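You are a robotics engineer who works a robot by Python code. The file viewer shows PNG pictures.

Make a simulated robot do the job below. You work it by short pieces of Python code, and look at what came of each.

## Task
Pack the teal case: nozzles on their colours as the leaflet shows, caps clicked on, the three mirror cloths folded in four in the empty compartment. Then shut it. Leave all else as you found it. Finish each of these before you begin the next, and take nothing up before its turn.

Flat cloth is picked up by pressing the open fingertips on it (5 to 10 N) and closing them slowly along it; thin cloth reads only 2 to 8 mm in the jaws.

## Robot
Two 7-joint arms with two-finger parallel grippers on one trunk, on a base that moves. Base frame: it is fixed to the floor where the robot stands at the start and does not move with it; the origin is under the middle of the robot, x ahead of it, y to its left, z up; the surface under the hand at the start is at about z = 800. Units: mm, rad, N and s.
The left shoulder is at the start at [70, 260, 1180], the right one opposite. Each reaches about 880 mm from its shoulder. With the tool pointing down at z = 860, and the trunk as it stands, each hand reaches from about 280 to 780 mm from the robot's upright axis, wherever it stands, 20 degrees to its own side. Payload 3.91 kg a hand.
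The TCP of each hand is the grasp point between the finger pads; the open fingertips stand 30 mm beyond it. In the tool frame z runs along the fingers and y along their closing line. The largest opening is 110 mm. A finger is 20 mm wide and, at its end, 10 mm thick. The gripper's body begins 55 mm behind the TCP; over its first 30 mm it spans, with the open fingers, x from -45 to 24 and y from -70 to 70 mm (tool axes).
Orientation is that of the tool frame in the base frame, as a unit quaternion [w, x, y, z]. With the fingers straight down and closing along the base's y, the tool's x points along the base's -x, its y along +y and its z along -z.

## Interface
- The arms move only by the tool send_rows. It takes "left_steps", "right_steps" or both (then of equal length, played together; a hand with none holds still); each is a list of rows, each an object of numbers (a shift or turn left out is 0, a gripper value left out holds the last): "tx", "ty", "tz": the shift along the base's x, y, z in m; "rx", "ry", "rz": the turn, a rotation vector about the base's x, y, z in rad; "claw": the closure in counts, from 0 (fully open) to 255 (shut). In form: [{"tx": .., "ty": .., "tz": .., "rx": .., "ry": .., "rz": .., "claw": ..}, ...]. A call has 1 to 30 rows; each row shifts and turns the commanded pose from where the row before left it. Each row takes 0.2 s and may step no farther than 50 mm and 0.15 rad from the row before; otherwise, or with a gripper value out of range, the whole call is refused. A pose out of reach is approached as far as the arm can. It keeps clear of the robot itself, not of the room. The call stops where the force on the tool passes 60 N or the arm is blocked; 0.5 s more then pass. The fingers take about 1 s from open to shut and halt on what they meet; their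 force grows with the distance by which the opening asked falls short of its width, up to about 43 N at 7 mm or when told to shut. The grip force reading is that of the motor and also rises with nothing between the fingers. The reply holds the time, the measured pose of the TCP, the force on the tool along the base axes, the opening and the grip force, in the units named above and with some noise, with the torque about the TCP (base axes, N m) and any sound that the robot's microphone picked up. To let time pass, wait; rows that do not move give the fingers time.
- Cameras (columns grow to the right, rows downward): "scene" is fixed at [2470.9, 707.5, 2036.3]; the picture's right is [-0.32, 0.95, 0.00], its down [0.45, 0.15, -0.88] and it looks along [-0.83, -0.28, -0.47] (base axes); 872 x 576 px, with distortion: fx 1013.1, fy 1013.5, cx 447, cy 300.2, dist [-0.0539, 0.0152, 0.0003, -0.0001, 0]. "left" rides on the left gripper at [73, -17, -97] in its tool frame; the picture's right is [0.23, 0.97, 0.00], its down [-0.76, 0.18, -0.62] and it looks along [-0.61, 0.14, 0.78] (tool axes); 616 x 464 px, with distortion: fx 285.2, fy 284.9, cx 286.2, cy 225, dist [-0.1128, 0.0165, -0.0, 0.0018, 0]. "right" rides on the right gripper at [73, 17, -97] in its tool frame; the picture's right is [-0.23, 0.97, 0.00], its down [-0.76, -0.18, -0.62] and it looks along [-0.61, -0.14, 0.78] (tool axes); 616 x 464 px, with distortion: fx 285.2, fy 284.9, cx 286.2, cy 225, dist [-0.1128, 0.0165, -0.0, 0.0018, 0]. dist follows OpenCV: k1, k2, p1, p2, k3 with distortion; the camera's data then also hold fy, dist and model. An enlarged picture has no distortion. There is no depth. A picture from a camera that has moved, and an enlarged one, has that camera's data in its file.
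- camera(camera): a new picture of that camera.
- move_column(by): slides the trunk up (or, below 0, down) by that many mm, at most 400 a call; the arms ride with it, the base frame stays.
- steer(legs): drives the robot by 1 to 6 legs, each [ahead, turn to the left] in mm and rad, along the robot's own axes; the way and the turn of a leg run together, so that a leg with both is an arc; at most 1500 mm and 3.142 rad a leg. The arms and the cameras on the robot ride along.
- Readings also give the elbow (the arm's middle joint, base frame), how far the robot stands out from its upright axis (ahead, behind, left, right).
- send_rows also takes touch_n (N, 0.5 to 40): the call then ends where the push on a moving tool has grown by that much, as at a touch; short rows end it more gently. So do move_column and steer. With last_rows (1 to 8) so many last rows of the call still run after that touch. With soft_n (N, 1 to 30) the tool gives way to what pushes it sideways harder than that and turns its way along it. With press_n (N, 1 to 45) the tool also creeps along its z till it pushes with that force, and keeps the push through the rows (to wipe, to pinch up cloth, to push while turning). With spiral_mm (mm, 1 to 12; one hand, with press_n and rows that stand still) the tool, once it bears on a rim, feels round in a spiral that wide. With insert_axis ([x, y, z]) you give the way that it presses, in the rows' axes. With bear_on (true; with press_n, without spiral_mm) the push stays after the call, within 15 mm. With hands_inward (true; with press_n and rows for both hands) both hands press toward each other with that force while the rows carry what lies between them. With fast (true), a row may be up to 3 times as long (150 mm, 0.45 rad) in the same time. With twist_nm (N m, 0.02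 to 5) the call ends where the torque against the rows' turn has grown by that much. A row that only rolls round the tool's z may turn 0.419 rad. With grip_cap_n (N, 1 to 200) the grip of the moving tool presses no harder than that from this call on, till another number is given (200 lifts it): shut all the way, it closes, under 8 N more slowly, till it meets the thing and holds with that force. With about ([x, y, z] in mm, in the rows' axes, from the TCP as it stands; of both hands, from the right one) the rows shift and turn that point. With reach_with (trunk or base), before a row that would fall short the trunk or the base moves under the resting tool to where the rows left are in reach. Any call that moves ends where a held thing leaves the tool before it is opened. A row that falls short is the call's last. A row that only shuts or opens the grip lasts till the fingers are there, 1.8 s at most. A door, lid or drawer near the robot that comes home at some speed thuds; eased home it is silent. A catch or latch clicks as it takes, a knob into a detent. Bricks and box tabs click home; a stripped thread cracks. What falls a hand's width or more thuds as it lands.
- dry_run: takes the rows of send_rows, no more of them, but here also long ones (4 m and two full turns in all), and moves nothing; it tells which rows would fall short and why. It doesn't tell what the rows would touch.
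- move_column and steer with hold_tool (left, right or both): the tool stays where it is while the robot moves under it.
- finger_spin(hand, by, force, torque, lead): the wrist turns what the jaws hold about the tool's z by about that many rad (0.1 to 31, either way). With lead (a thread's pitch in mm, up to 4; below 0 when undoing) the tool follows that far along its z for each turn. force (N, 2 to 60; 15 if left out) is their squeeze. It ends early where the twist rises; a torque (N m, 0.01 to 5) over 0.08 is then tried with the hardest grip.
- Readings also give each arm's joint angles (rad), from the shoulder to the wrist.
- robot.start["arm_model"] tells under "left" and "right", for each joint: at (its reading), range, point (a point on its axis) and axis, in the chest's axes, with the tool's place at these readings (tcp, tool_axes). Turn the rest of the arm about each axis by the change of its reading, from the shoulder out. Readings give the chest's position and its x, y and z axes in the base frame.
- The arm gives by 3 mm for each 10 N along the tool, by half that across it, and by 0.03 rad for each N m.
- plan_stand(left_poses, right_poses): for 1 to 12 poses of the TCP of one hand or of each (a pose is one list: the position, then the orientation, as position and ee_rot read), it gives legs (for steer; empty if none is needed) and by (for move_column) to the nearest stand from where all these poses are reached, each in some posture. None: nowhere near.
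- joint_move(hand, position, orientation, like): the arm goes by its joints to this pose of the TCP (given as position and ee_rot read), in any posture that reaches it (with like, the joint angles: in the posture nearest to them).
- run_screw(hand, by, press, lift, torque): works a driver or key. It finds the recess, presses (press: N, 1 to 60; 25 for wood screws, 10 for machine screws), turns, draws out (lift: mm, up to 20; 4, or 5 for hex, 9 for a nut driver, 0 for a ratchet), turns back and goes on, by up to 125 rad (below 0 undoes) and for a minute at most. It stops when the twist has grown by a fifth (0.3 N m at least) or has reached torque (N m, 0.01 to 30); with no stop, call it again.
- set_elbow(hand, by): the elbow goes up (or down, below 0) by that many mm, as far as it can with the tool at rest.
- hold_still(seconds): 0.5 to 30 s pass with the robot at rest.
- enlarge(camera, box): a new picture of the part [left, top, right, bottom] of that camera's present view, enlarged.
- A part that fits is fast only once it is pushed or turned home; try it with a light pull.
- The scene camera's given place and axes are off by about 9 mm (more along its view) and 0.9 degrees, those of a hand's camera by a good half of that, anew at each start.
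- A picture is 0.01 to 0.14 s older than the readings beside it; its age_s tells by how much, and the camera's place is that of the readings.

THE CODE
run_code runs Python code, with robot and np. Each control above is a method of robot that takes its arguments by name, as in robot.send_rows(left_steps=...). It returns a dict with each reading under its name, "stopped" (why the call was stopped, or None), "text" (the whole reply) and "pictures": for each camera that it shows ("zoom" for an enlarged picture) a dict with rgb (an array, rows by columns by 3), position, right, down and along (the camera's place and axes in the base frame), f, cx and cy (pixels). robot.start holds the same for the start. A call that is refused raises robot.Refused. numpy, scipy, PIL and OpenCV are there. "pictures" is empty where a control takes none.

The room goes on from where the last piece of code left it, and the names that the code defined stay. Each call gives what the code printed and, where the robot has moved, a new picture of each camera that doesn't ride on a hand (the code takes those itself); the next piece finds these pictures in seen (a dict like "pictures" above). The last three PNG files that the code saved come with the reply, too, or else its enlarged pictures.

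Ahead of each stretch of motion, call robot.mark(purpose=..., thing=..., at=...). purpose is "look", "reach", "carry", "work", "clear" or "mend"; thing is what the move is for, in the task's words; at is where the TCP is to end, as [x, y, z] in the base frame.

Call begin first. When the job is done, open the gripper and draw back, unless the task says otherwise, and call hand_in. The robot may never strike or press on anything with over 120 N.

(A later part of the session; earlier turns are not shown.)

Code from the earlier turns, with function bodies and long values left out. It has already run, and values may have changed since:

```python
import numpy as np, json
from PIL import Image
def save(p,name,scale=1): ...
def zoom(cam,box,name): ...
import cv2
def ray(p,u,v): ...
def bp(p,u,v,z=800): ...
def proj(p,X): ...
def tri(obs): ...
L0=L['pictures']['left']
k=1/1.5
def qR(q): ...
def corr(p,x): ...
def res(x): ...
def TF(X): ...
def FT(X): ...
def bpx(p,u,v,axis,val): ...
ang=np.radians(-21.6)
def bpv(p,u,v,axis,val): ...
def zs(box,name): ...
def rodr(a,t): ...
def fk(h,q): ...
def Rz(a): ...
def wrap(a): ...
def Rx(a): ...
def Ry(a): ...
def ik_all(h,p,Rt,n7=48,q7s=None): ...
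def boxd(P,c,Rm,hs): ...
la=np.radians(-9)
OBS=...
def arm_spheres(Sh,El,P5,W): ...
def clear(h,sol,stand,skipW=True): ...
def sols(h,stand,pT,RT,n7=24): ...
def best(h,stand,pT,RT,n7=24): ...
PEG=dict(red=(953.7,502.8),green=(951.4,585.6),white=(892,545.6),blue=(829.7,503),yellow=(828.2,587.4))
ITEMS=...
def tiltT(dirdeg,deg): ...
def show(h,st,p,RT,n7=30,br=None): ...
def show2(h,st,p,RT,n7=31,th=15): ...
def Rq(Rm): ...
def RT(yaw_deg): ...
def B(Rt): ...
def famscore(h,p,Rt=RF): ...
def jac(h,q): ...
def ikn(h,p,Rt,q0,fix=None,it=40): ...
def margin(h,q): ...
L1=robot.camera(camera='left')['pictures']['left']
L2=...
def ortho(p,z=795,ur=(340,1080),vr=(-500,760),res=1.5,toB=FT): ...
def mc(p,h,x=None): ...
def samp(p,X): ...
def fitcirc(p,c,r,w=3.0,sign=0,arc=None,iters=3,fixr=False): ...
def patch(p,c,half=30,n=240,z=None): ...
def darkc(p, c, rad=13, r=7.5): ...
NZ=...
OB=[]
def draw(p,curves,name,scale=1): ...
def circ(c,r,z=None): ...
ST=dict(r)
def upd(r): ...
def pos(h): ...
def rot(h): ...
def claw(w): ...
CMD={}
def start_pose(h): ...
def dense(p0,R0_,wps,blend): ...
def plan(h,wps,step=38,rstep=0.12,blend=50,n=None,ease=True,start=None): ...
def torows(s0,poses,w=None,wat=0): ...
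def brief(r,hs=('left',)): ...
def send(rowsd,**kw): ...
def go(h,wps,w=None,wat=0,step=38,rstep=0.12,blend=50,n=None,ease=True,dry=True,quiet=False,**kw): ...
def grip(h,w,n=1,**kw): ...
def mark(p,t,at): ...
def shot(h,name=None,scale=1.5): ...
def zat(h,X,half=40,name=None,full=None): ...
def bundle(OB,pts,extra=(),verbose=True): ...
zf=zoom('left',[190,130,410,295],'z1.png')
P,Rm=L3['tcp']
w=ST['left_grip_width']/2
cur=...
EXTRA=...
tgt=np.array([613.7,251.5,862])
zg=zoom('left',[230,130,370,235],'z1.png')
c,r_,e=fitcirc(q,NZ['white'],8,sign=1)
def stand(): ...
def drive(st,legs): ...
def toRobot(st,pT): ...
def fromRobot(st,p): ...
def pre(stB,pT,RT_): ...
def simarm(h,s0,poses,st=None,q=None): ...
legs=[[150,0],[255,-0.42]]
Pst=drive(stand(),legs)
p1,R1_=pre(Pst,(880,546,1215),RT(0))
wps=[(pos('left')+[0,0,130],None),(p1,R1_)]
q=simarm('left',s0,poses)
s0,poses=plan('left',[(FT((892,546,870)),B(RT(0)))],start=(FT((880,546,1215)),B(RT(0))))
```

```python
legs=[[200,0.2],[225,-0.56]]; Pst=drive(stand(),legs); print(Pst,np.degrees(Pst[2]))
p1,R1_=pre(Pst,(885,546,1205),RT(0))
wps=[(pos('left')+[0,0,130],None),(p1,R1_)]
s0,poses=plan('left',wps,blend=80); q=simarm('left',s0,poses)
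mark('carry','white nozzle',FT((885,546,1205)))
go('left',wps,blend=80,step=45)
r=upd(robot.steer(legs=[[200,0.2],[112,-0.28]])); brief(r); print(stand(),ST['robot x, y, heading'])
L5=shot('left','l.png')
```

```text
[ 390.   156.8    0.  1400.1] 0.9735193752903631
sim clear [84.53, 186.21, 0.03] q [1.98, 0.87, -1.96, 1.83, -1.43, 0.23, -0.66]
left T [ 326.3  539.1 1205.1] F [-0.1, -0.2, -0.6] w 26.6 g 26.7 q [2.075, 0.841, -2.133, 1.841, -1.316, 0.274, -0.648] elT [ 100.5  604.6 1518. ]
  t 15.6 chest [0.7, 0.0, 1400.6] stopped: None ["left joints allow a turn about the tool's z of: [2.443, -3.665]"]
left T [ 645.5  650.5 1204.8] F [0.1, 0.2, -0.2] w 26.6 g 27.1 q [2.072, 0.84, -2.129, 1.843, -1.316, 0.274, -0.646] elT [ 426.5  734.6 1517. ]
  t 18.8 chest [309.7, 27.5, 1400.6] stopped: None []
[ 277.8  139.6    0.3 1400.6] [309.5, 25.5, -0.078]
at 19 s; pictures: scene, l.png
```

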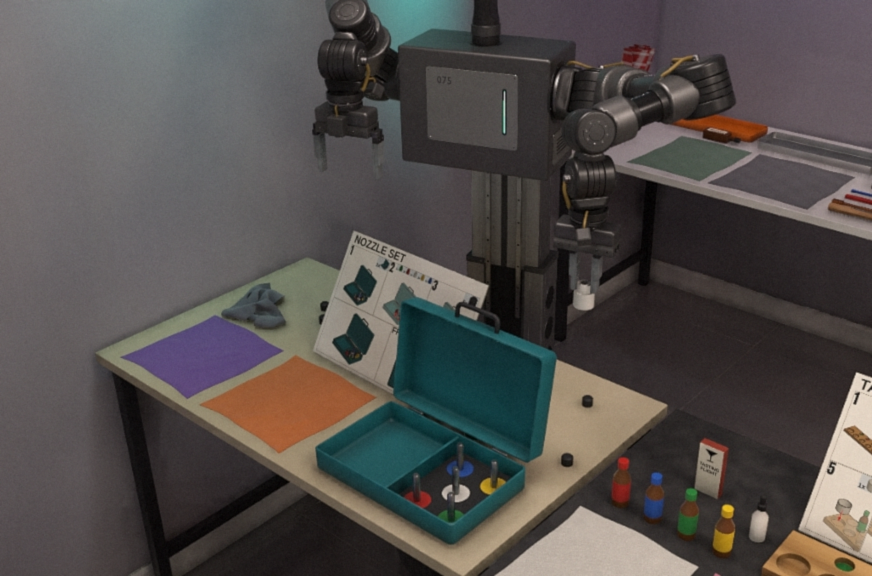

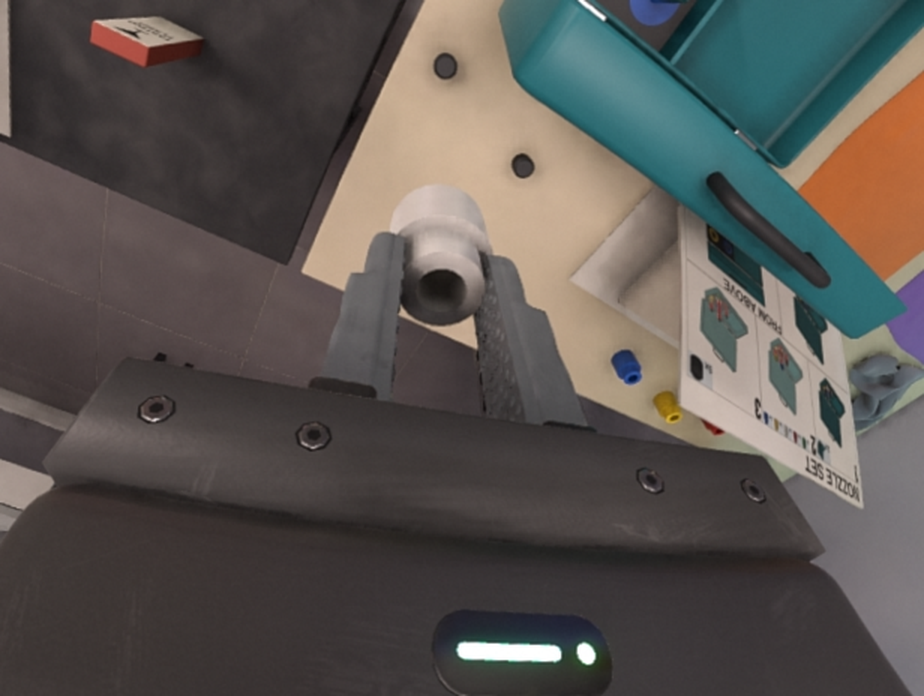

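```python
za=zoom('left',[420,130,616,350],'z1.png')
R2=shot('right','r.png')
zb=zoom('left',[440,130,560,250],'z2.png')
```

```text
at 19 s; pictures: z1.png, r.png, z2.png
```

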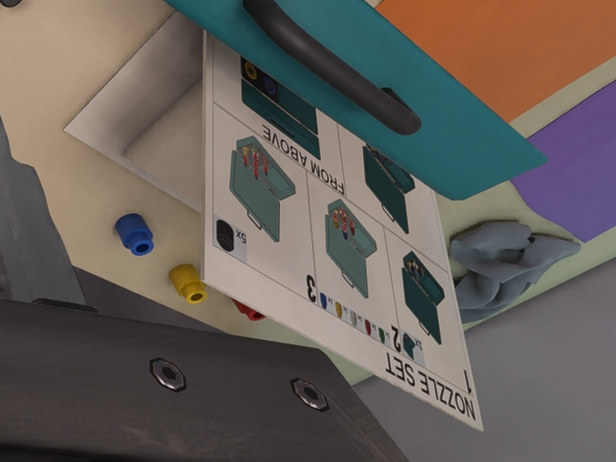

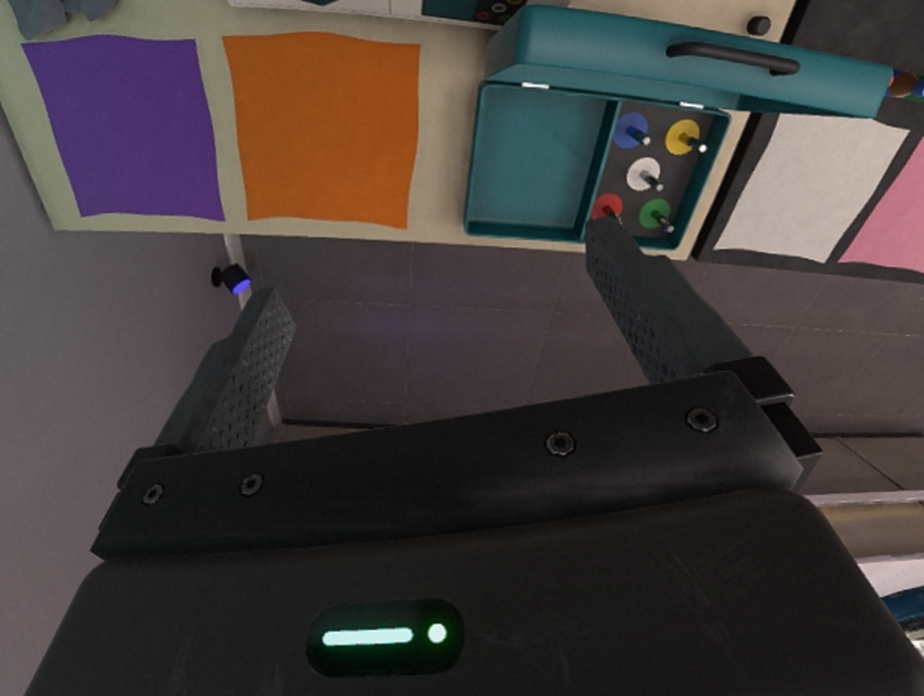

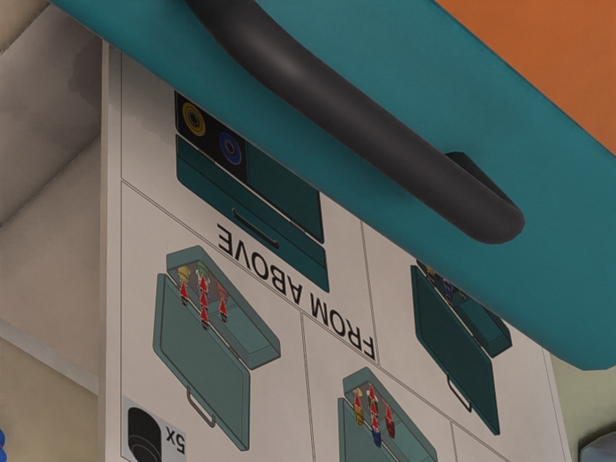

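```python
za=zs([727,125,872,235],'z1.png')
zb=zs([700,470,872,576],'z2.png')
zc=zoom('right',[466,100,616,400],'z3.png')
```

```text
at 19 s; pictures: z1.png, z2.png, z3.png
```

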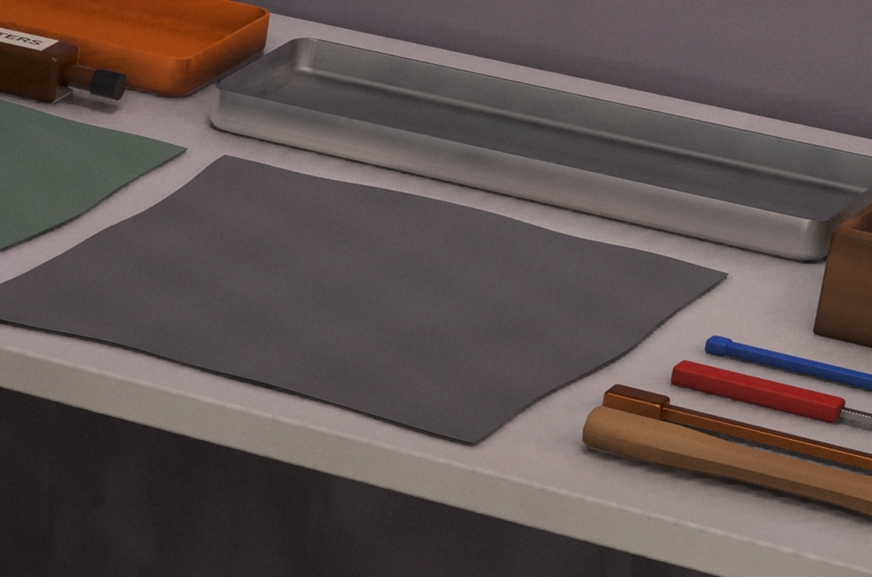

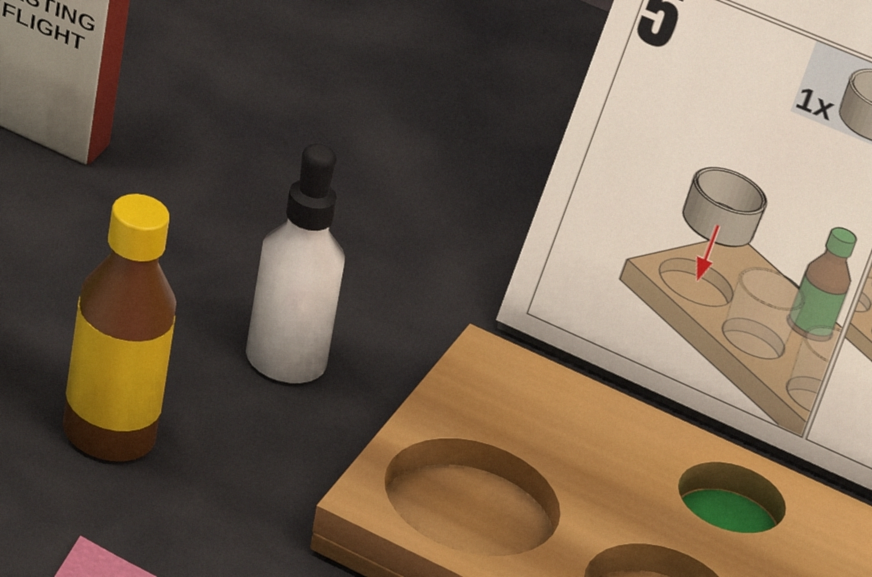

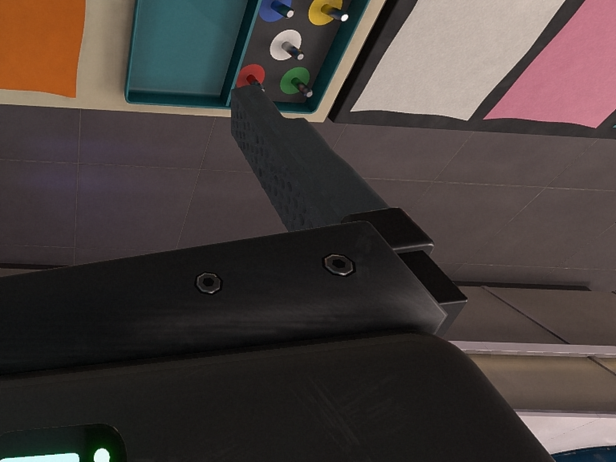

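```python
ims=[ortho(mc(p,h),z=798,res=1.5) for p,h in ((L5,'left'),(R2,'right'))]
Image.fromarray(np.vstack(ims)).save('o.png')
ims=[ortho(mc(p,h),z=775,ur=(300,1150),vr=(650,2100),res=2) for p,h in ((L0,'left'),(L1,'left'),(L5,'left'),(R2,'right'))]
Image.fromarray(np.vstack([np.hstack(ims[:2]),np.hstack(ims[2:])])).save('o2.png')
zc=zoom('left',[0,150,200,400],'z3.png')
```

```text
at 19 s; pictures: o.png, o2.png, z3.png
```

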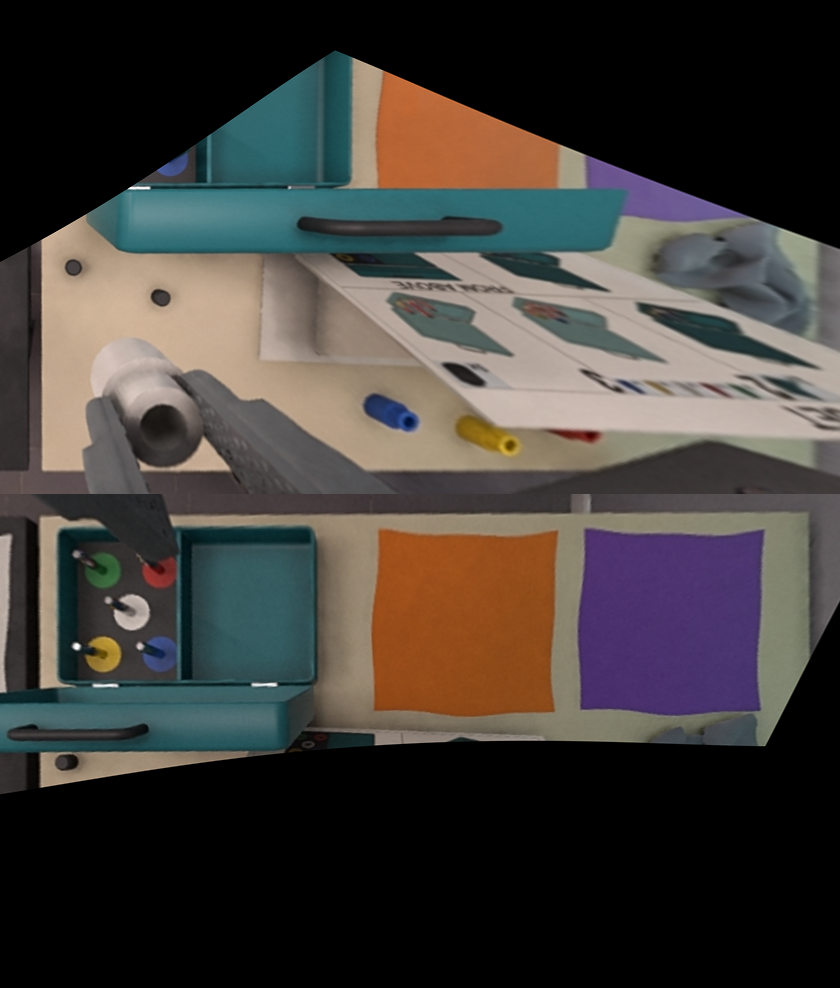

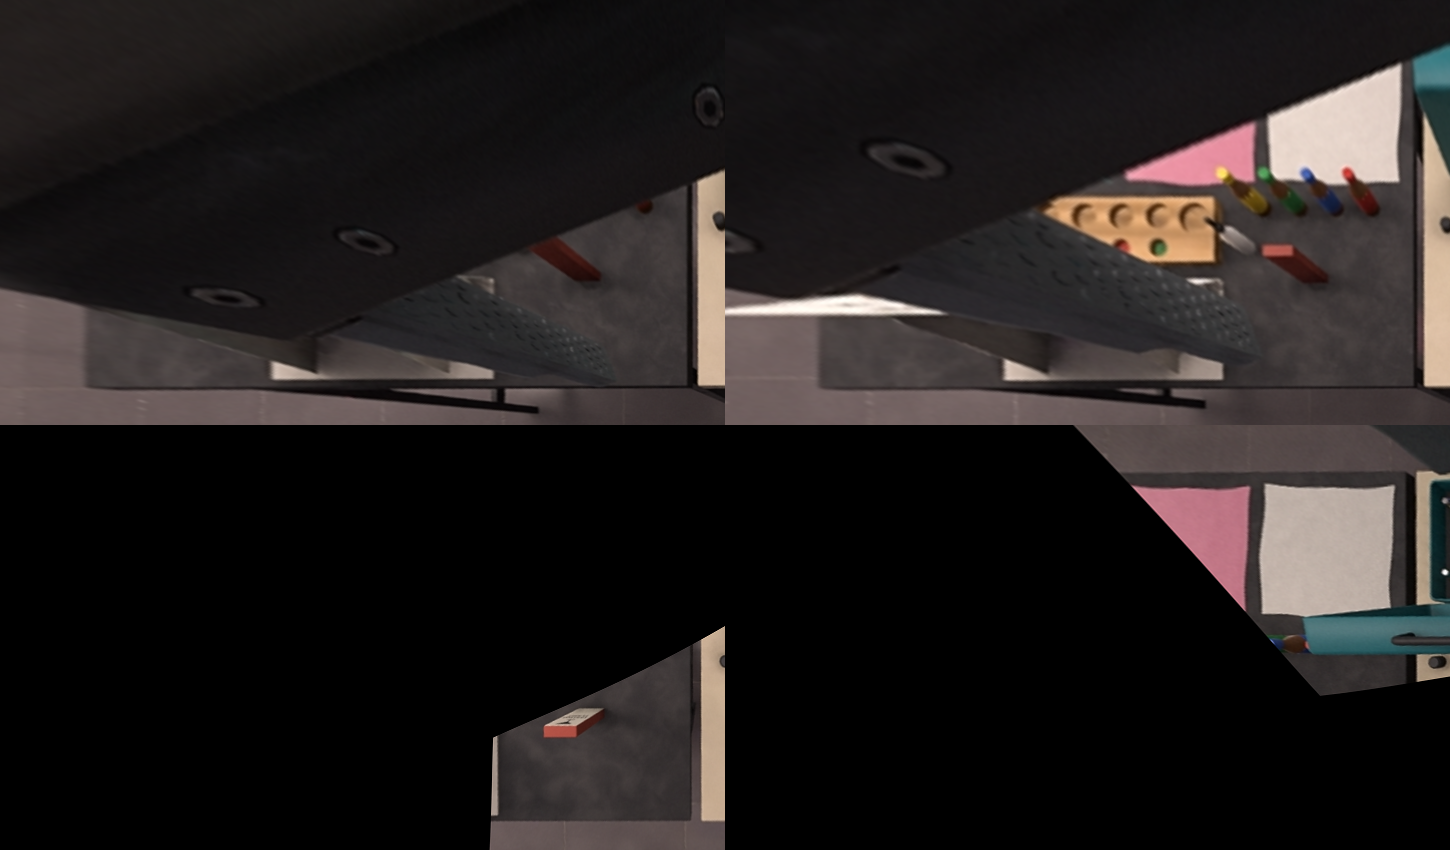

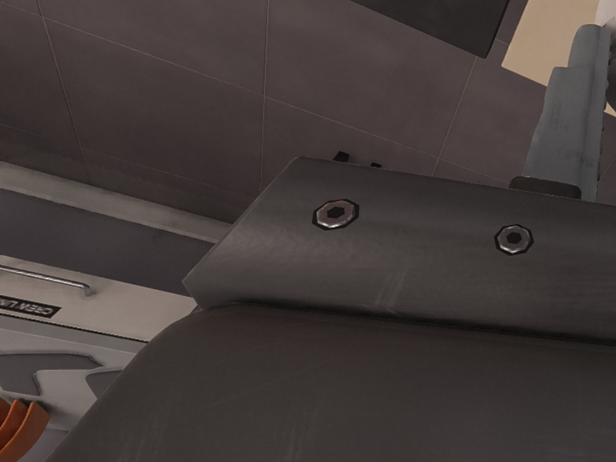

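```python
r=upd(robot.steer(legs=[[113,-0.28]])); brief(r); print(stand(),np.degrees(stand()[2]))
L6=shot('left','l.png'); R3=shot('right','r.png')
```

```text
left T [ 876.4  553.6 1204.4] F [-0.5, 0.4, 0.0] w 26.6 g 26.6 q [2.072, 0.84, -2.129, 1.841, -1.316, 0.274, -0.646] elT [ 686.4  692.3 1517. ]
  t 20.8 chest [417.9, 4.6, 1400.6] stopped: None []
[ 386.9  158.1    0.  1400.6] 1.771581182282426
at 21 s; pictures: scene, l.png, r.png
```

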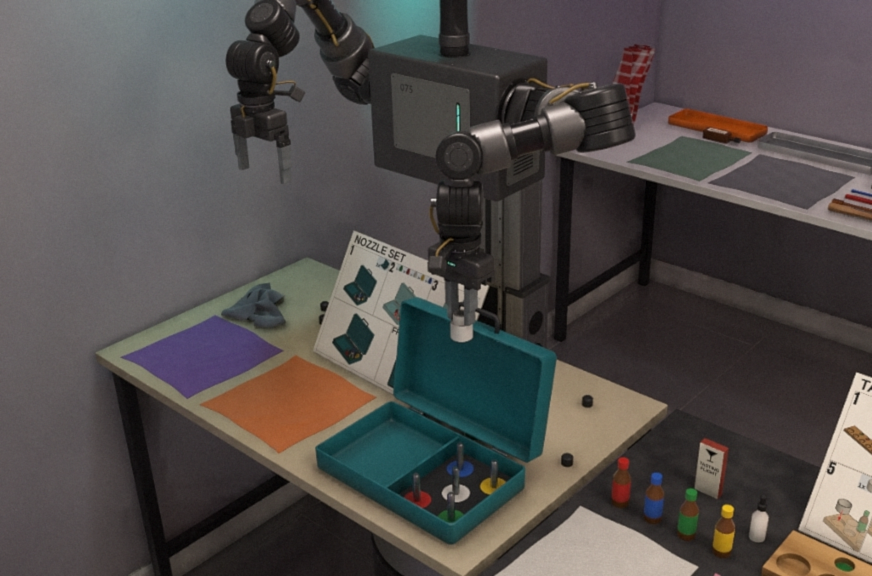

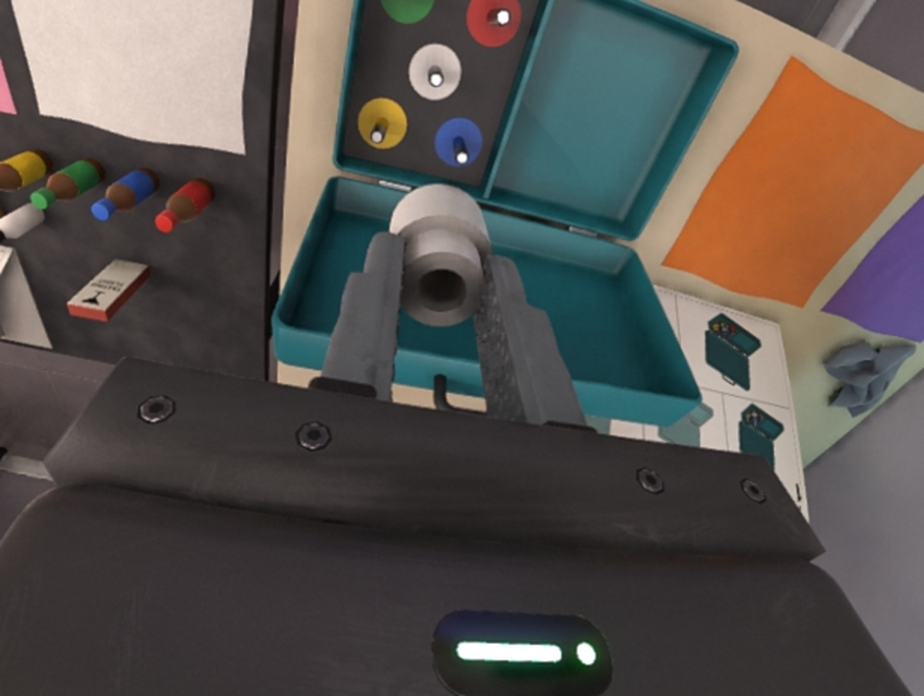

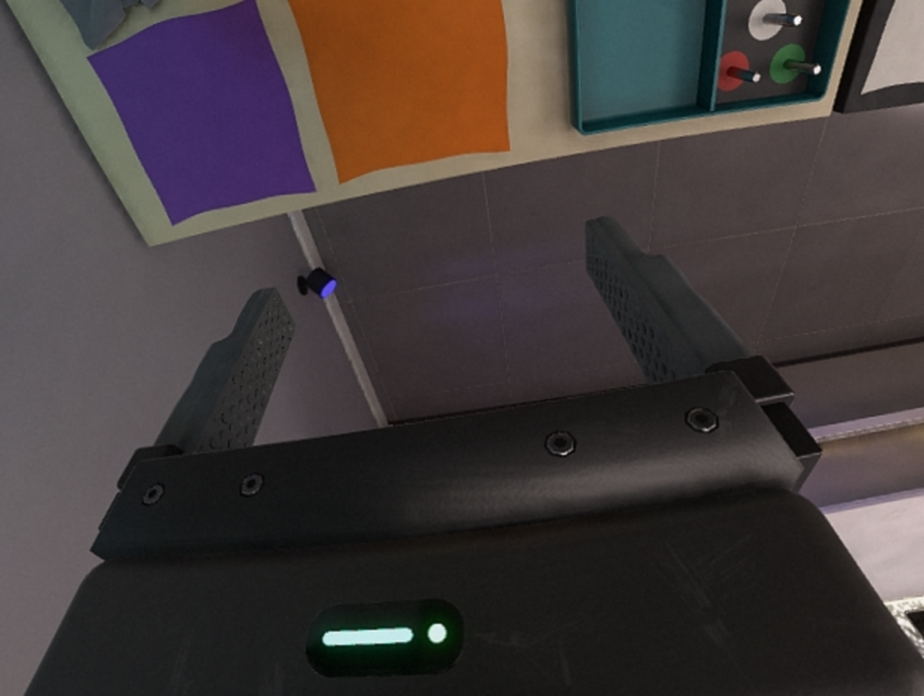

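```python
ZP=zoom('left',[215,0,375,120],'z1.png'); ZPr=zoom('right',[460,0,570,83],'z2.png')
SP={n:FT((*v,806)) for n,v in PEG.items()}; TP={n:FT((*v,870)) for n,v in PEG.items()}
def brightc(p,c,rad=14):
    n=81; im=patch(p,c,half=20,n=n).astype(float).min(2); kk=np.hypot(*np.mgrid[-14:15,-14:15])*0.5
    ker=(kk<3.5)/(kk<3.5).sum()-((kk>4.5)&(kk<7))/((kk>4.5)&(kk<7)).sum()
    f=cv2.filter2D(im,-1,ker); gg=np.linspace(20,-20,n); f[np.hypot(*np.meshgrid(gg,gg))>rad]=-1e9
    i,j=np.unravel_index(f.argmax(),f.shape); return np.array(c)+Rz(ang)@np.array([gg[i],gg[j],0])
def inimg(p,X,m=8):
    u,v=proj(p,X)[0]; H,W=p['rgb'].shape[:2]; return m<u<W-m and m<v<H-m and (np.array(X)-p['position'])@p['along']>0
PO={}
for n in PEG:
    for vn,p,h in (('ZP',ZP,'left'),('ZPr',ZPr,'right'),('R2',R2,'right')):
        q=mc(p,h)
        if not inimg(q,TP[n]) or (n=='red' and vn=='R2'): continue
        c,r_,e=fitcirc(q,brightc(q,TP[n]),4.3,w=2,sign=-1); PO.setdefault(n,[]).append((p,h,proj(q,c)[0]))
        c2,r2,e2=fitcirc(q,SP[n],27,w=7); print(n,vn,TF(c),round(r_,1),round(e,2),'spot',TF(c2),round(r2,1),round(e2,2))
    if len(PO[n])>1:
        X,e=tri([(mc(p,h),*uv) for p,h,uv in PO[n]]); print('  =>',TF(X),e)
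```

```text
red ZP [964.  511.5 870. ] 4.6 0.0 spot [946.9 498.3 806. ] 26.2 0.98
red ZPr [964.8 515.4 870. ] 4.5 0.01 spot [951.3 498.7 806. ] 29.0 1.28
  => [963.8 512.2 874.7] [0.0, 0.0]
green ZP [959.8 593.1 870. ] 2.3 0.3 spot [951.5 583.8 806. ] 26.5 1.19
green ZPr [957.  578.3 870. ] 3.2 0.61 spot [948.1 586.6 806. ] 27.5 1.37
green R2 [962.  599.2 870. ] 4.8 0.36 spot [948.7 581.7 806. ] 28.0 0.93
  => [960.8 593.9 862.9] [0.9, 8.0, 8.5]
white ZP [901.9 553.9 870. ] 4.6 0.01 spot [886.8 543.5 806. ] 24.5 1.0
white ZPr [902.8 557.7 870. ] 4.5 0.05 spot [888.4 543.3 806. ] 26.3 1.46
white R2 [899.9 556.4 870. ] 4.4 0.46 spot [884.8 545.6 806. ] 29.6 0.66
  => [901.3 554.8 872.7] [1.2, 1.3, 2.1]
blue ZP [840.1 511.3 870. ] 4.6 0.01 spot [823.3 499.7 806. ] 27.6 1.07
blue R2 [838.2 513.7 870. ] 4.3 0.28 spot [827.1 507.5 806. ] 31.6 0.82
  => [839.1 512.2 871.1] [1.4, 1.4]
yellow ZP [839.9 596.2 870. ] 4.5 0.01 spot [821.1 585.2 806. ] 25.4 0.81
yellow R2 [838.3 598.8 870. ] 4.7 0.31 spot [822.1 588.1 806. ] 29.9 0.75
  => [839.1 597.  871.3] [1.4, 1.4]
at 21 s; pictures: z1.png, z2.png
```

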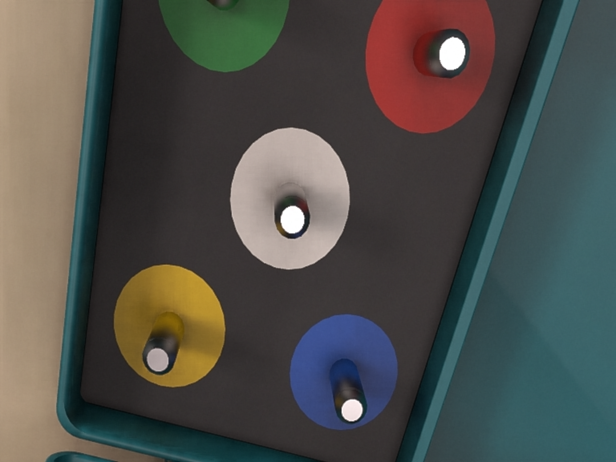

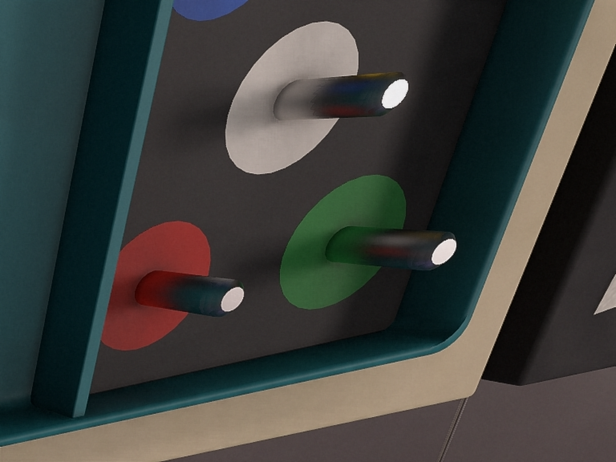

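```python
PEG=dict(red=(964,512),green=(964,596),white=(902,554),blue=(840,512),yellow=(840,596))
for vn,p,h in (('ZP',ZP,'left'),('ZPr',ZPr,'right')):
    q=mc(p,h); c2,r2,e2=fitcirc(q,FT((902,554,806)),25,w=5); print(vn,TF(c2),r2,e2); PO.setdefault('wspot',[]).append((q,*proj(q,c2)[0]))
print(TF(tri(PO['wspot'])[0]))
q=mc(L6,'left')
print('lid',[TF(bp(q,u*k,v*k,1072)) for u,v in ((275,330),(278,362),(700,400),(680,424))], TF(bp(q,440*k,378*k,1110)))
tgt=FT((902,554,1020)); mark('carry','white nozzle',FT((902,554,874)))
s0,poses=plan('left',[(tgt,B(RT(0)))]); simarm('left',s0,poses)
go('left',[(tgt,B(RT(0)))])
L7=shot('left','l.png'); ZP2=zoom('left',[190,40,400,198],'z1.png')
```

```text
ZP [901.9 553.5 806. ] 26.21436372974183 0.05758169800865287
ZPr [903.1 560.7 806. ] 26.11973493172885 0.025127258618050874
[902.4 554.  815.6]
lid [array([ 751. ,  633.2, 1072. ]), array([ 721.6,  630.5, 1072. ]), array([ 757.,  296., 1072.]), array([ 726.5,  294.7, 1072. ])] [ 768.8  522.7 1110. ]
sim clear [165.92, 244.19, 0.18] q [1.67, 0.74, -2.2, 1.6, -1.0, 0.06, -0.76]
left T [ 901.1  554.  1019.7] F [0.1, -0.2, -0.4] w 26.6 g 27.1 q [1.665, 0.747, -2.196, 1.602, -1.009, 0.051, -0.752] elT [ 735.5  668.7 1409. ]
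  t 22.6 chest [417.9, 4.8, 1399.2] stopped: None ["left joints allow a turn about the tool's z of: [2.269, -3.84]"]
at 23 s; pictures: scene, l.png, z1.png
```

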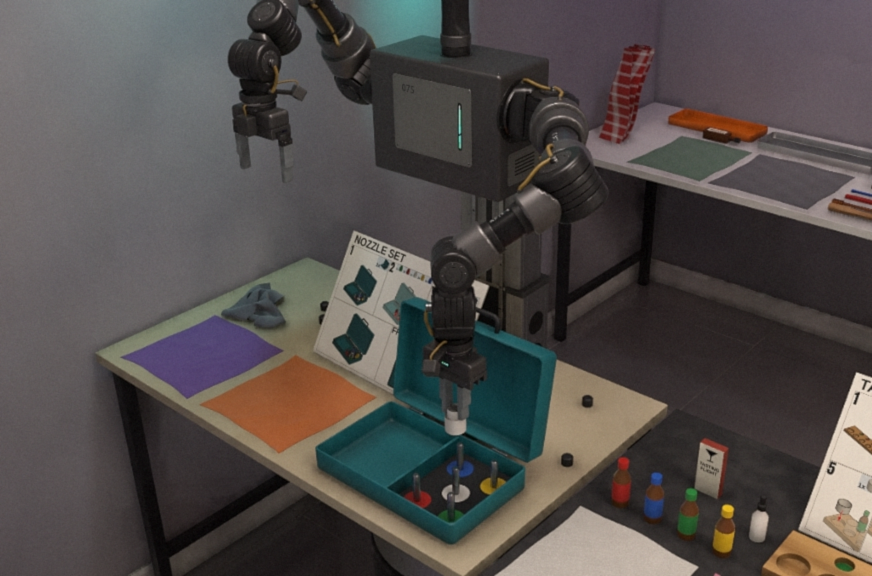

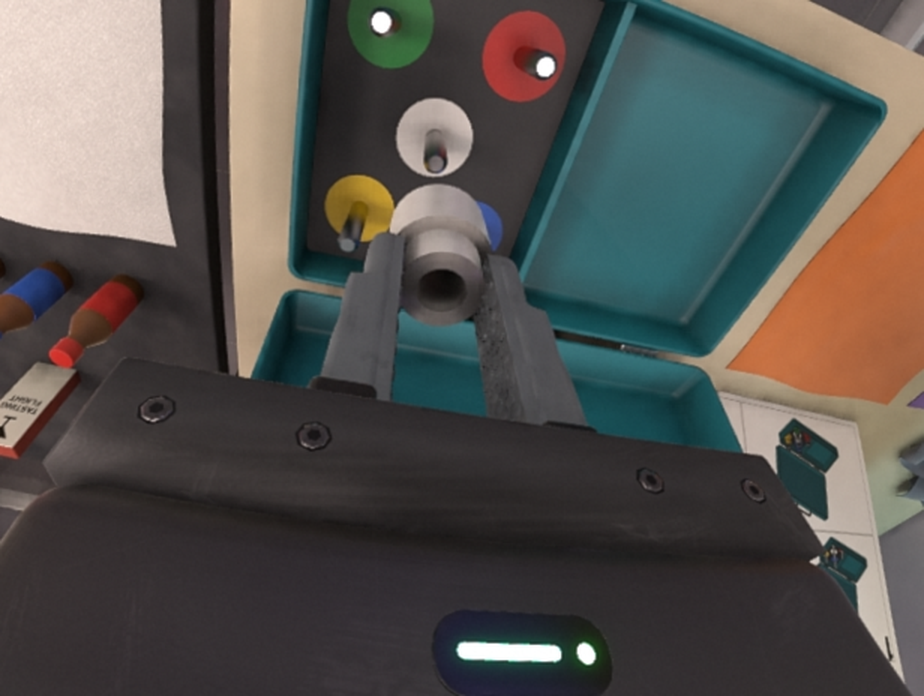

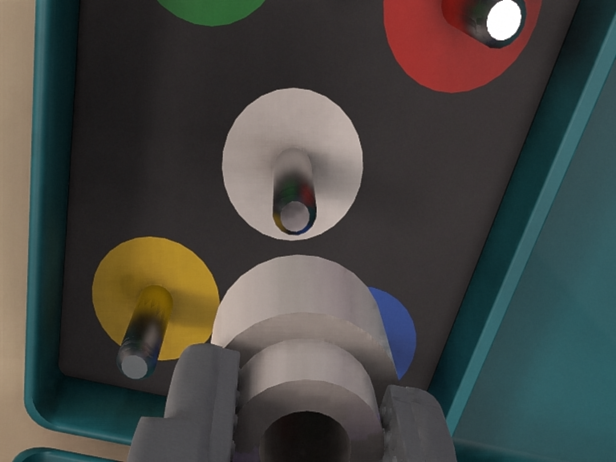

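```python
ZP3=zoom('left',[220,0,390,128],'z2.png')
SPZ=812; FO=[]
for n in PEG:
    for vn,p,h in (('ZP',ZP,'left'),('ZPr',ZPr,'right'),('ZP2',ZP2,'left'),('ZP3',ZP3,'left')):
        q=mc(p,h); X=FT((*PEG[n],SPZ))
        if inimg(q,X,30) and not(n=='blue' and vn!='ZP') and not (n=='red' and vn=='ZPr'):
            c2,r2,e2=fitcirc(q,X,26,w=4); print(n,vn,'spot',TF(c2),round(r2,2),round(e2,2))
            if e2<0.15: FO.append((n+'S',p,h,proj(q,c2)[0]))
        X=FT((*PEG[n],874))
        if inimg(q,X,12) and not(n=='blue' and vn!='ZP'):
            c2,r2,e2=fitcirc(q,X,4.5,w=1.8,sign=-1); print(n,vn,'top',TF(c2),round(r2,2),round(e2,2))
            if e2<0.1: FO.append((n+'T',p,h,proj(q,c2)[0]))
for n in sorted(set(o[0] for o in FO)):
    o=[(mc(p,h),*uv) for m,p,h,uv in FO if m==n]; ol=[(mc(p,h),*uv) for m,p,h,uv in FO if m==n and h=='left']
    if len(o)>1: X,e=tri(o); print(n,TF(X),e, TF(tri(ol)[0]) if len(ol)>2 else '')
def held(h='left',zt=16.5):
    z=robot.enlarge(camera=h,box=[230,110,370,235])['pictures']['zoom']; q=mc(z,h); P,Rm=pos(h),rot(h)
    c,r_,e=fitcirc(q,P+Rm@np.array([0,0,zt]),7.9,sign=1); t=Rm.T@(c-P)
    a=np.arctan2(Rm[1,0],Rm[0,0]); c2,r2,e2=fitcirc(q,P+Rm@np.array([0,0,zt+48]),18.3,w=3,arc=(a-1.1,a+1.1),fixr=True)
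    print('held top',t,round(r_,2),round(e,2),'bottom',Rm.T@(c2-P),round(e2,2)); return t,z
held()
```

```text
red ZP spot [964.4 511.5 812. ] 25.95 0.03
red ZP top [963.8 512.1 874. ] 4.53 0.01
red ZPr top [964.  512.7 874. ] 4.48 0.07
red ZP2 top [965.4 512.4 874. ] 4.45 0.0
red ZP3 spot [965.6 511.5 812. ] 25.77 0.02
red ZP3 top [965.4 512.4 874. ] 4.45 0.0
green ZPr spot [964.  599.2 812. ] 25.84 0.01
green ZPr top [963.6 597.1 874. ] 4.5 0.08
green ZP3 spot [965.4 595.9 812. ] 25.76 0.05
green ZP3 top [965.2 595.9 874. ] 4.42 0.0
white ZP spot [902.4 553.7 812. ] 25.91 0.07
white ZP top [902.3 554.1 874. ] 4.52 0.01
white ZPr spot [902.5 556.6 812. ] 25.88 0.03
white ZPr top [902.3 554.7 874. ] 4.51 0.07
white ZP2 spot [904.  553.6 812. ] 25.76 0.05
white ZP2 top [902.8 554.5 874. ] 5.63 0.37
white ZP3 spot [904.  553.6 812. ] 25.75 0.06
white ZP3 top [902.6 554.1 874. ] 5.33 0.4
blue ZP spot [840.8 511.3 812. ] 25.85 0.05
blue ZP top [841.1 511.9 874. ] 4.51 0.08
yellow ZP spot [840.6 595.9 812. ] 25.85 0.02
yellow ZP top [840.9 596.  874. ] 4.48 0.0
yellow ZP2 spot [842.7 595.6 812. ] 25.67 0.09
yellow ZP2 top [840.  595.6 874. ] 4.83 0.3
greenS [964.3 595.9 815.8] [1.1, 1.1] 
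greenT [964.3 596.1 874.8] [0.9, 0.9] 
redS [965.  510.2 804.4] [0.5, 0.5] 
redT [964.7 512.4 874. ] [0.9, 0.7, 0.8, 0.7] [964.9 510.4 865.2]
whiteS [903.5 554.  814.4] [0.8, 1.5, 1.1, 1.1] [901.5 552.9 800.3]
whiteT [902.3 554.2 874.6] [0.1, 0.1] 
yellowS [838.5 596.3 801.9] [0.0, 0.0] 
held top [ 2.2 -0.1 16.5] 6.81 0.3 bottom [ 0.4  0.2 64.5] 0.08
at 23 s; pictures: z2.png
```

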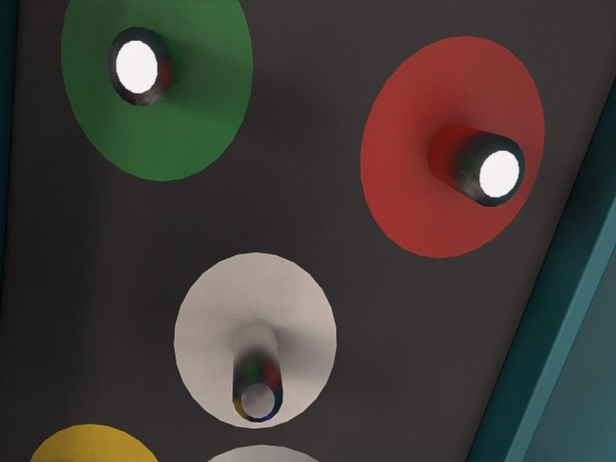

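```python
PEG=dict(red=(964.9,512),green=(964.8,596),white=(903.1,554),blue=(841.4,511.8),yellow=(841.3,596))
xy=np.array(PEG['white'])
mark('carry','white nozzle',FT((*xy,874)))
go('left',[(FT((*xy,946)),B(RT(0)))],step=30)
r=go('left',[(FT((*xy,870)),B(RT(0)))],step=10,touch_n=6,ease=False)
L8=shot('left','l.png')
```

```text
left T [902.6 554.7 945.6] F [-0.3, -0.1, -0.2] w 26.6 g 27.2 q [1.471, 0.702, -2.154, 1.44, -0.92, 0.002, -0.836] elT [ 743.2  654.6 1354. ]
  t 23.9 chest [417.7, 5.0, 1401.0] stopped: None ["left joints allow a turn about the tool's z of: [2.269, -4.014]"]
left T [902.3 554.5 873.6] F [-0.2, -0.4, 0.9] w 26.6 g 27.7 q [1.311, 0.623, -2.159, 1.244, -0.805, 0.014, -0.906] elT [ 748.7  629.9 1302. ]
  t 27.7 chest [417.7, 5.1, 1400.9] stopped: stopped in row 8 (left hand): the force on the tool changed by as much as was asked; the commanded pose now lies on the row's line, as far along as the tool got ["left joints allow a turn about the tool's z of: [2.269, -4.363]", "stopped in row 8 (left hand): the force on the tool changed by as much as was asked; the commanded pose now lies on the row's line, as far along as the tool got"]
at 28 s; pictures: scene, l.png
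```

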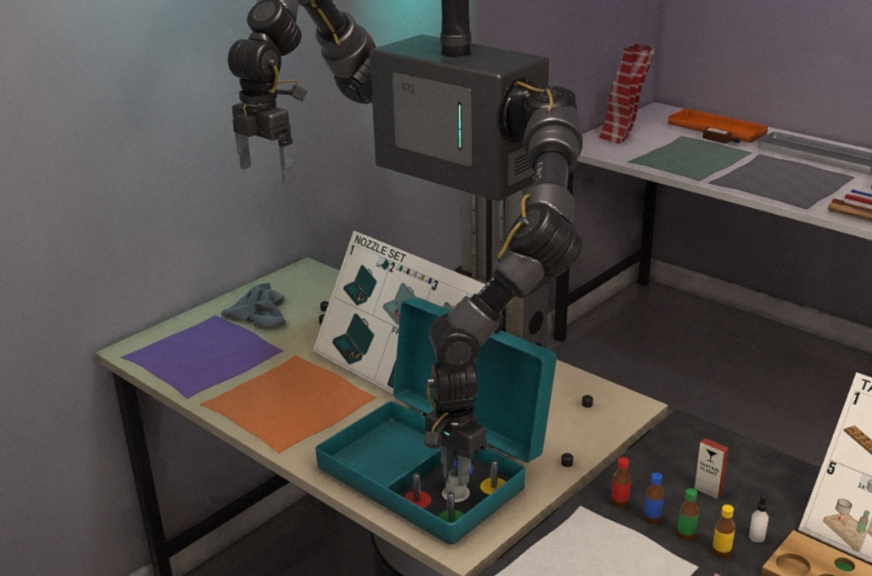

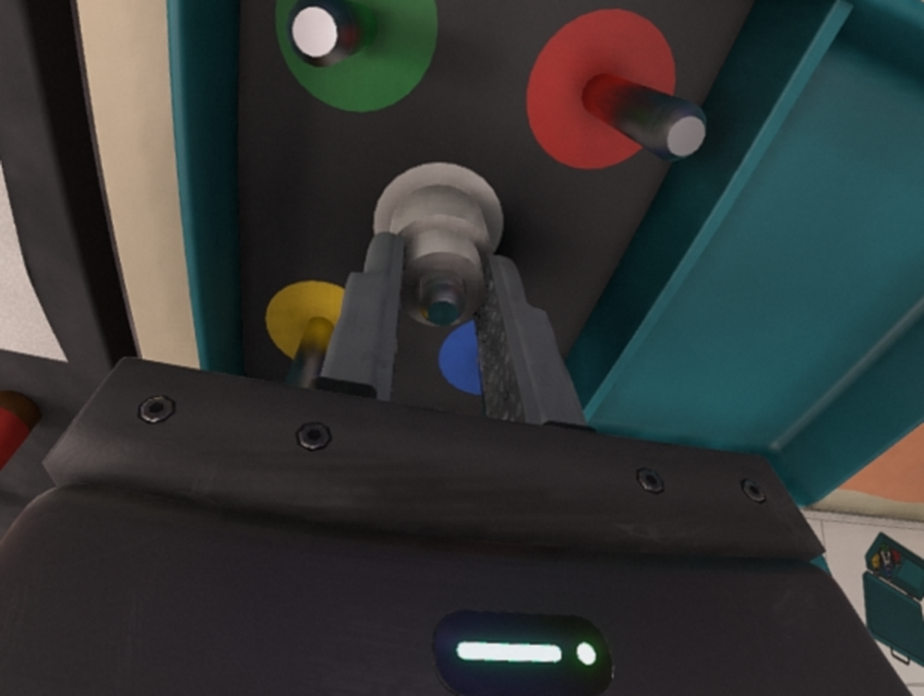

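```python
zz=zoom('left',[170,0,490,240],'z1.png'); q=mc(zz,'left')
for n in ('red','green'):
    c2,r2,e2=fitcirc(q,FT((*PEG[n],874)),4.5,w=1.8,sign=-1); print(n,'top',TF(c2),round(r2,2),round(e2,2))
    FO.append((n+'T',zz,'left',proj(q,c2)[0])); print('  ',TF(tri([(mc(p,h),*uv) for m,p,h,uv in FO if m==n+'T' and h=='left'])[0]))
q=mc(L5,'left'); c,r_,e=fitcirc(q,darkc(q,NZ['blue'],rad=18),8,sign=1); print('blue from L5',TF(c),TF(NZ['blue']),r_,e)
for n,uv in dict(c5=(445,66),c4=(522,166)).items(): print(n,TF(bp(q,uv[0]*k,uv[1]*k,812)))
OBS['lid']=(np.array([796,463,860.])+Ry(la)@np.array([-22,0,108]),Ry(la),np.array([23,178,108.]))
OBS['handle']=(np.array([796,463,860.])+Ry(la)@np.array([-18,0,236]),Ry(la),np.array([7,60,22.]))
OBS['leaf']=(np.array([637,155,931.]),Ry(np.radians(-27.7)),np.array([4,212,151.]))
def toolclear(h,pT,Rt,w=56):
    sg=-1 if h=='left' else 1
    pts=[(0,y,z,r) for y in (-45,0,45) for z,r in ((-70,26),(-105,27))]+[(-30,0,-75,20),(-30,0,-100,20),(76,17*sg,-105,22),(0,0,-150,40),(0,0,-190,48)]+[(0,s*(w/2+7),z,12) for s in (-1,1) for z in (18,-10,-40)]
    A=np.array(pts,float); P=pT+A[:,:3]@Rt.T
    return min((boxd(P,*o)-A[:,3]).min() for o in OBS.values())
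def simarm(h,s0,poses,st=None,q=None,pr=True):
    st=stand() if st is None else st; q=np.array(ST[h+'_joint angles']) if q is None else q; worst=np.array([999,999,9,999.]); Rs=Rz(st[2]+ang); o=FT([st[0],st[1],st[3]])
    for p,Rm,_ in poses:
        q2=ikn(h,Rs.T@(p-o),Rs.T@Rm,q)
        if q2 is None: print('no ik at',TF(p)); return None
        q=q2
        for j,lim in ((4,1.33),(2,2.42)):
            if abs(q[j])>lim:
                for _ in range(12):
                    J=jac(h,q)[3]; nv=np.linalg.svd(J)[2][-1]; 
                    if abs(q[j])<=lim or abs(nv[j])<0.05: break
                    q3=ikn(h,Rs.T@(p-o),Rs.T@Rm,q-0.04*nv*np.sign(nv[j]*q[j]))
                    if q3 is None: break
                    q=q3
        _,_,pts,_=fk(h,q); d,dt=clear(h,(q,pts[3],pts[4],pts[5]),st)
        worst=np.minimum(worst,[d,dt,margin(h,q).min(),toolclear(h,TF(p),Rz(-ang)@Rm)])
    if pr: print('sim arm,trunk,joint,tool',np.round(worst,2).tolist(),'q',np.round(q,2).tolist())
    return q
def pickleg(pT,azr=(-18,25),dr=(390,480),st=None):
    st=stand() if st is None else st; b=None
    for a in np.arange(-520,1,10):
        for t in np.arange(-1.5,0.6,0.03):
            s=drive(st,[[a,t]]); d=toRobot(s,pT)[:2]-[70,260]; az=np.degrees(np.arctan2(d[1],d[0])); D=np.hypot(*d)
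            if azr[0]<az<azr[1] and dr[0]<D<dr[1] and s[1]<340 and s[1]>0:
                c=abs(a)+300*abs(t)
                if b is None or c<b[0]: b=(c,[float(a),float(round(t,3))],s,az,D)
    print('leg',b[1],'stand',b[2][:2],np.degrees(b[2][2]),'az',b[3],'D',b[4]); return b[1],b[2]
for n in ('blue','yellow','red'): pickleg(TF(NZ[n]))
for n in ('c1','c2','c3','c4','c5'): pickleg((*ITEMS[n],820))
```

```text
red top [965.3 515.2 874. ] 4.3 0.02
   [964.9 510.7 866.8]
green top [965.1 596.2 874. ] 4.28 0.01
   [965.2 595.6 876.7]
blue from L5 [472.2 198.2 845.8] [473.8 198.  845.8] 7.18085965171601 0.4201175337356986
c5 [680.  651.3 812. ]
c4 [635.5 524.1 812. ]
leg [-390.0, -0.39] stand [  4.1 221.7] -20.56104971908729 az -17.22598052779871 D 395.8591409129766
leg [-390.0, -0.9] stand [ 42.1 311.8] -49.7818972707593 az -17.020673011454328 D 396.92602754521494
leg [-290.0, -1.2] stand [156.6 305.5] -66.970631124684 az -17.692679395200734 D 393.8639219505012
leg [-100.0, -1.35] stand [312.4 214.1] -75.56499805164637 az -17.95739835624124 D 401.8625470207598
leg [-110.0, -1.2] stand [299.3 214.3] -66.970631124684 az -17.20235301690914 D 394.5998020289366
leg [-290.0, 0.12] stand [ 97.9 132.1] 8.659797832584722 az 15.576024194082276 D 390.49519753758017
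leg [-190.0, 0.0] stand [196.6 152.6] 1.784304291014837 az 13.705695727809667 D 390.7400387403062
leg [-30.0, 0.24] stand [356.9 154. ] 15.535291374154607 az 18.75231017073313 D 390.0780274688009
at 28 s; pictures: z1.png
```

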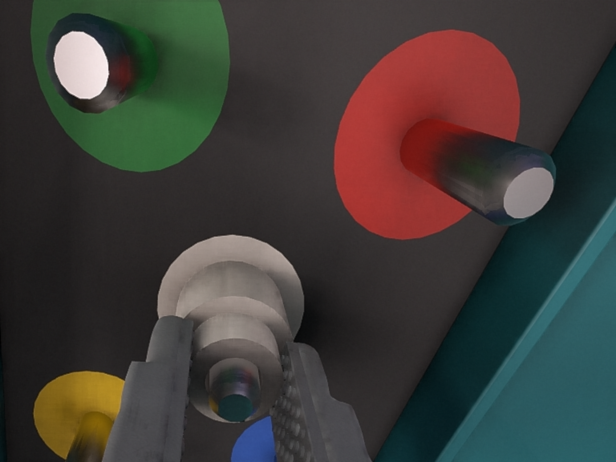

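```python
PEG=dict(red=(965.1,511.4),green=(965.0,595.8),white=(903.1,553.8),blue=(841.4,511.5),yellow=(841.3,595.8)); PEGZ=868
def colok(st,leg):
    for t in np.linspace(0,1,9):
        s=drive(st,[[leg[0]*t,leg[1]*t]])
        if max(fromRobot(s,(x,y,0))[0] for x in (-88,-240) for y in (-112,112))>348: return False
        if min(np.hypot(s[0]-400,s[1]-vv) for vv in (655,-425))<340: return False
    return True
def pickleg(pT,azr=(-20,25),dr=(385,480),st=None):
    st=stand() if st is None else st; C=[]
    for a in np.arange(-520,1,10):
        for t in np.arange(-1.5,0.6,0.03):
            s=drive(st,[[a,t]]); d=toRobot(s,pT)[:2]-[70,260]; az=np.degrees(np.arctan2(d[1],d[0])); D=np.hypot(*d)
            if azr[0]<az<azr[1] and dr[0]<D<dr[1]: C.append((abs(a)+300*abs(t),[float(a),float(round(t,3))],s,az,D))
    for b in sorted(C,key=lambda b:b[0]):
        if colok(st,b[1]): break
    else: raise RuntimeError('no leg')
    print('leg',b[1],'stand',b[2][:2],np.degrees(b[2][2]),'az',b[3],'D',b[4]); return b[1],b[2]
def steer(legs,**kw):
    r=upd(robot.steer(legs=[[float(a),float(t)] for a,t in legs],**kw)); CMD.clear(); s=stand(); print('stand',s[:2],round(np.degrees(s[2]),1),'stopped',r['stopped'],'L',TF(pos('left')),'R',TF(pos('right'))); return r
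def safego(h,wps,mins=(12,20,0.03,8),**kw):
    s0,poses=plan(h,wps,blend=kw.get('blend',50)); q=simarm(h,s0,poses)
    if q is None: raise RuntimeError('ik')
    return go(h,wps,**kw)
def leave_and_back(name,tT,yaw,w=44,release=True,thing=None,away=0,**kw):
    leg,sB=pickleg(tT,**kw); hov=np.array([tT[0]-15,tT[1],1185])
    p1,R1_=pre(sB,hov,RT(yaw)); here=TF(pos('left'))
    if release:
        mark('clear',thing,pos('left')); grip('left',w)
    mark('reach',name,FT(tT))
    up=np.array([max(here[0],875),here[1],1150]); mid=np.array([here[0],here[1],here[2]+70])
    safego('left',[(FT(mid),None),(FT(up),None),(p1,R1_)],blend=[30,70],step=45,w=50,wat=1)
    steer([leg]); return leg
tB=TF(NZ['blue'])
leg=leave_and_back('blue nozzle',tB,-55,w=40,thing='white nozzle')
wps=[(FT((tB[0]-15,tB[1],1000)),B(RT(-55))),(FT((tB[0],tB[1],915)),None)]
s0,poses=plan('left',wps); simarm('left',s0,poses)
L9=shot('left','l.png'); R4=shot('right','r.png')
```

```text
leg [-380.0, -0.33] stand [ 11.6 209. ] -17.123302948302346 az -19.71573048969022 D 398.34232139954247
left T [902.5 554.7 873.2] F [-0.1, 0.0, 0.1] w 39.6 g 0.1 q [1.311, 0.623, -2.159, 1.243, -0.803, 0.014, -0.908] elT [ 748.7  629.9 1301. ]
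  t 28.2 chest [418.0, 5.2, 1401.0] stopped: None ["left joints allow a turn about the tool's z of: [2.269, -4.363]"]
sim arm,trunk,joint,tool [96.4, 196.16, 0.18, 71.2] q [1.91, 0.32, -1.85, 2.12, -1.26, 0.19, -0.45]
left T [ 813.1  292.5 1185. ] F [-0.1, 0.1, 0.2] w 50.4 g 0.0 q [1.946, 0.3, -1.904, 2.117, -1.206, 0.195, -0.44] elT [ 793.1  515.1 1528. ]
  t 31.5 chest [417.6, 4.8, 1401.6] stopped: None ["left joints allow a turn about the tool's z of: [2.618, -3.491]"]
stand [  5.9 206. ] -16.5 stopped None L [ 453.6  199.6 1184.8] R [ 480.2  -22.2 1369.4]
sim arm,trunk,joint,tool [64.3, 192.37, 0.27, 16.9] q [1.4, 0.21, -2.17, 1.64, -0.95, -0.21, -0.82]
at 35 s; pictures: scene, l.png, r.png
```

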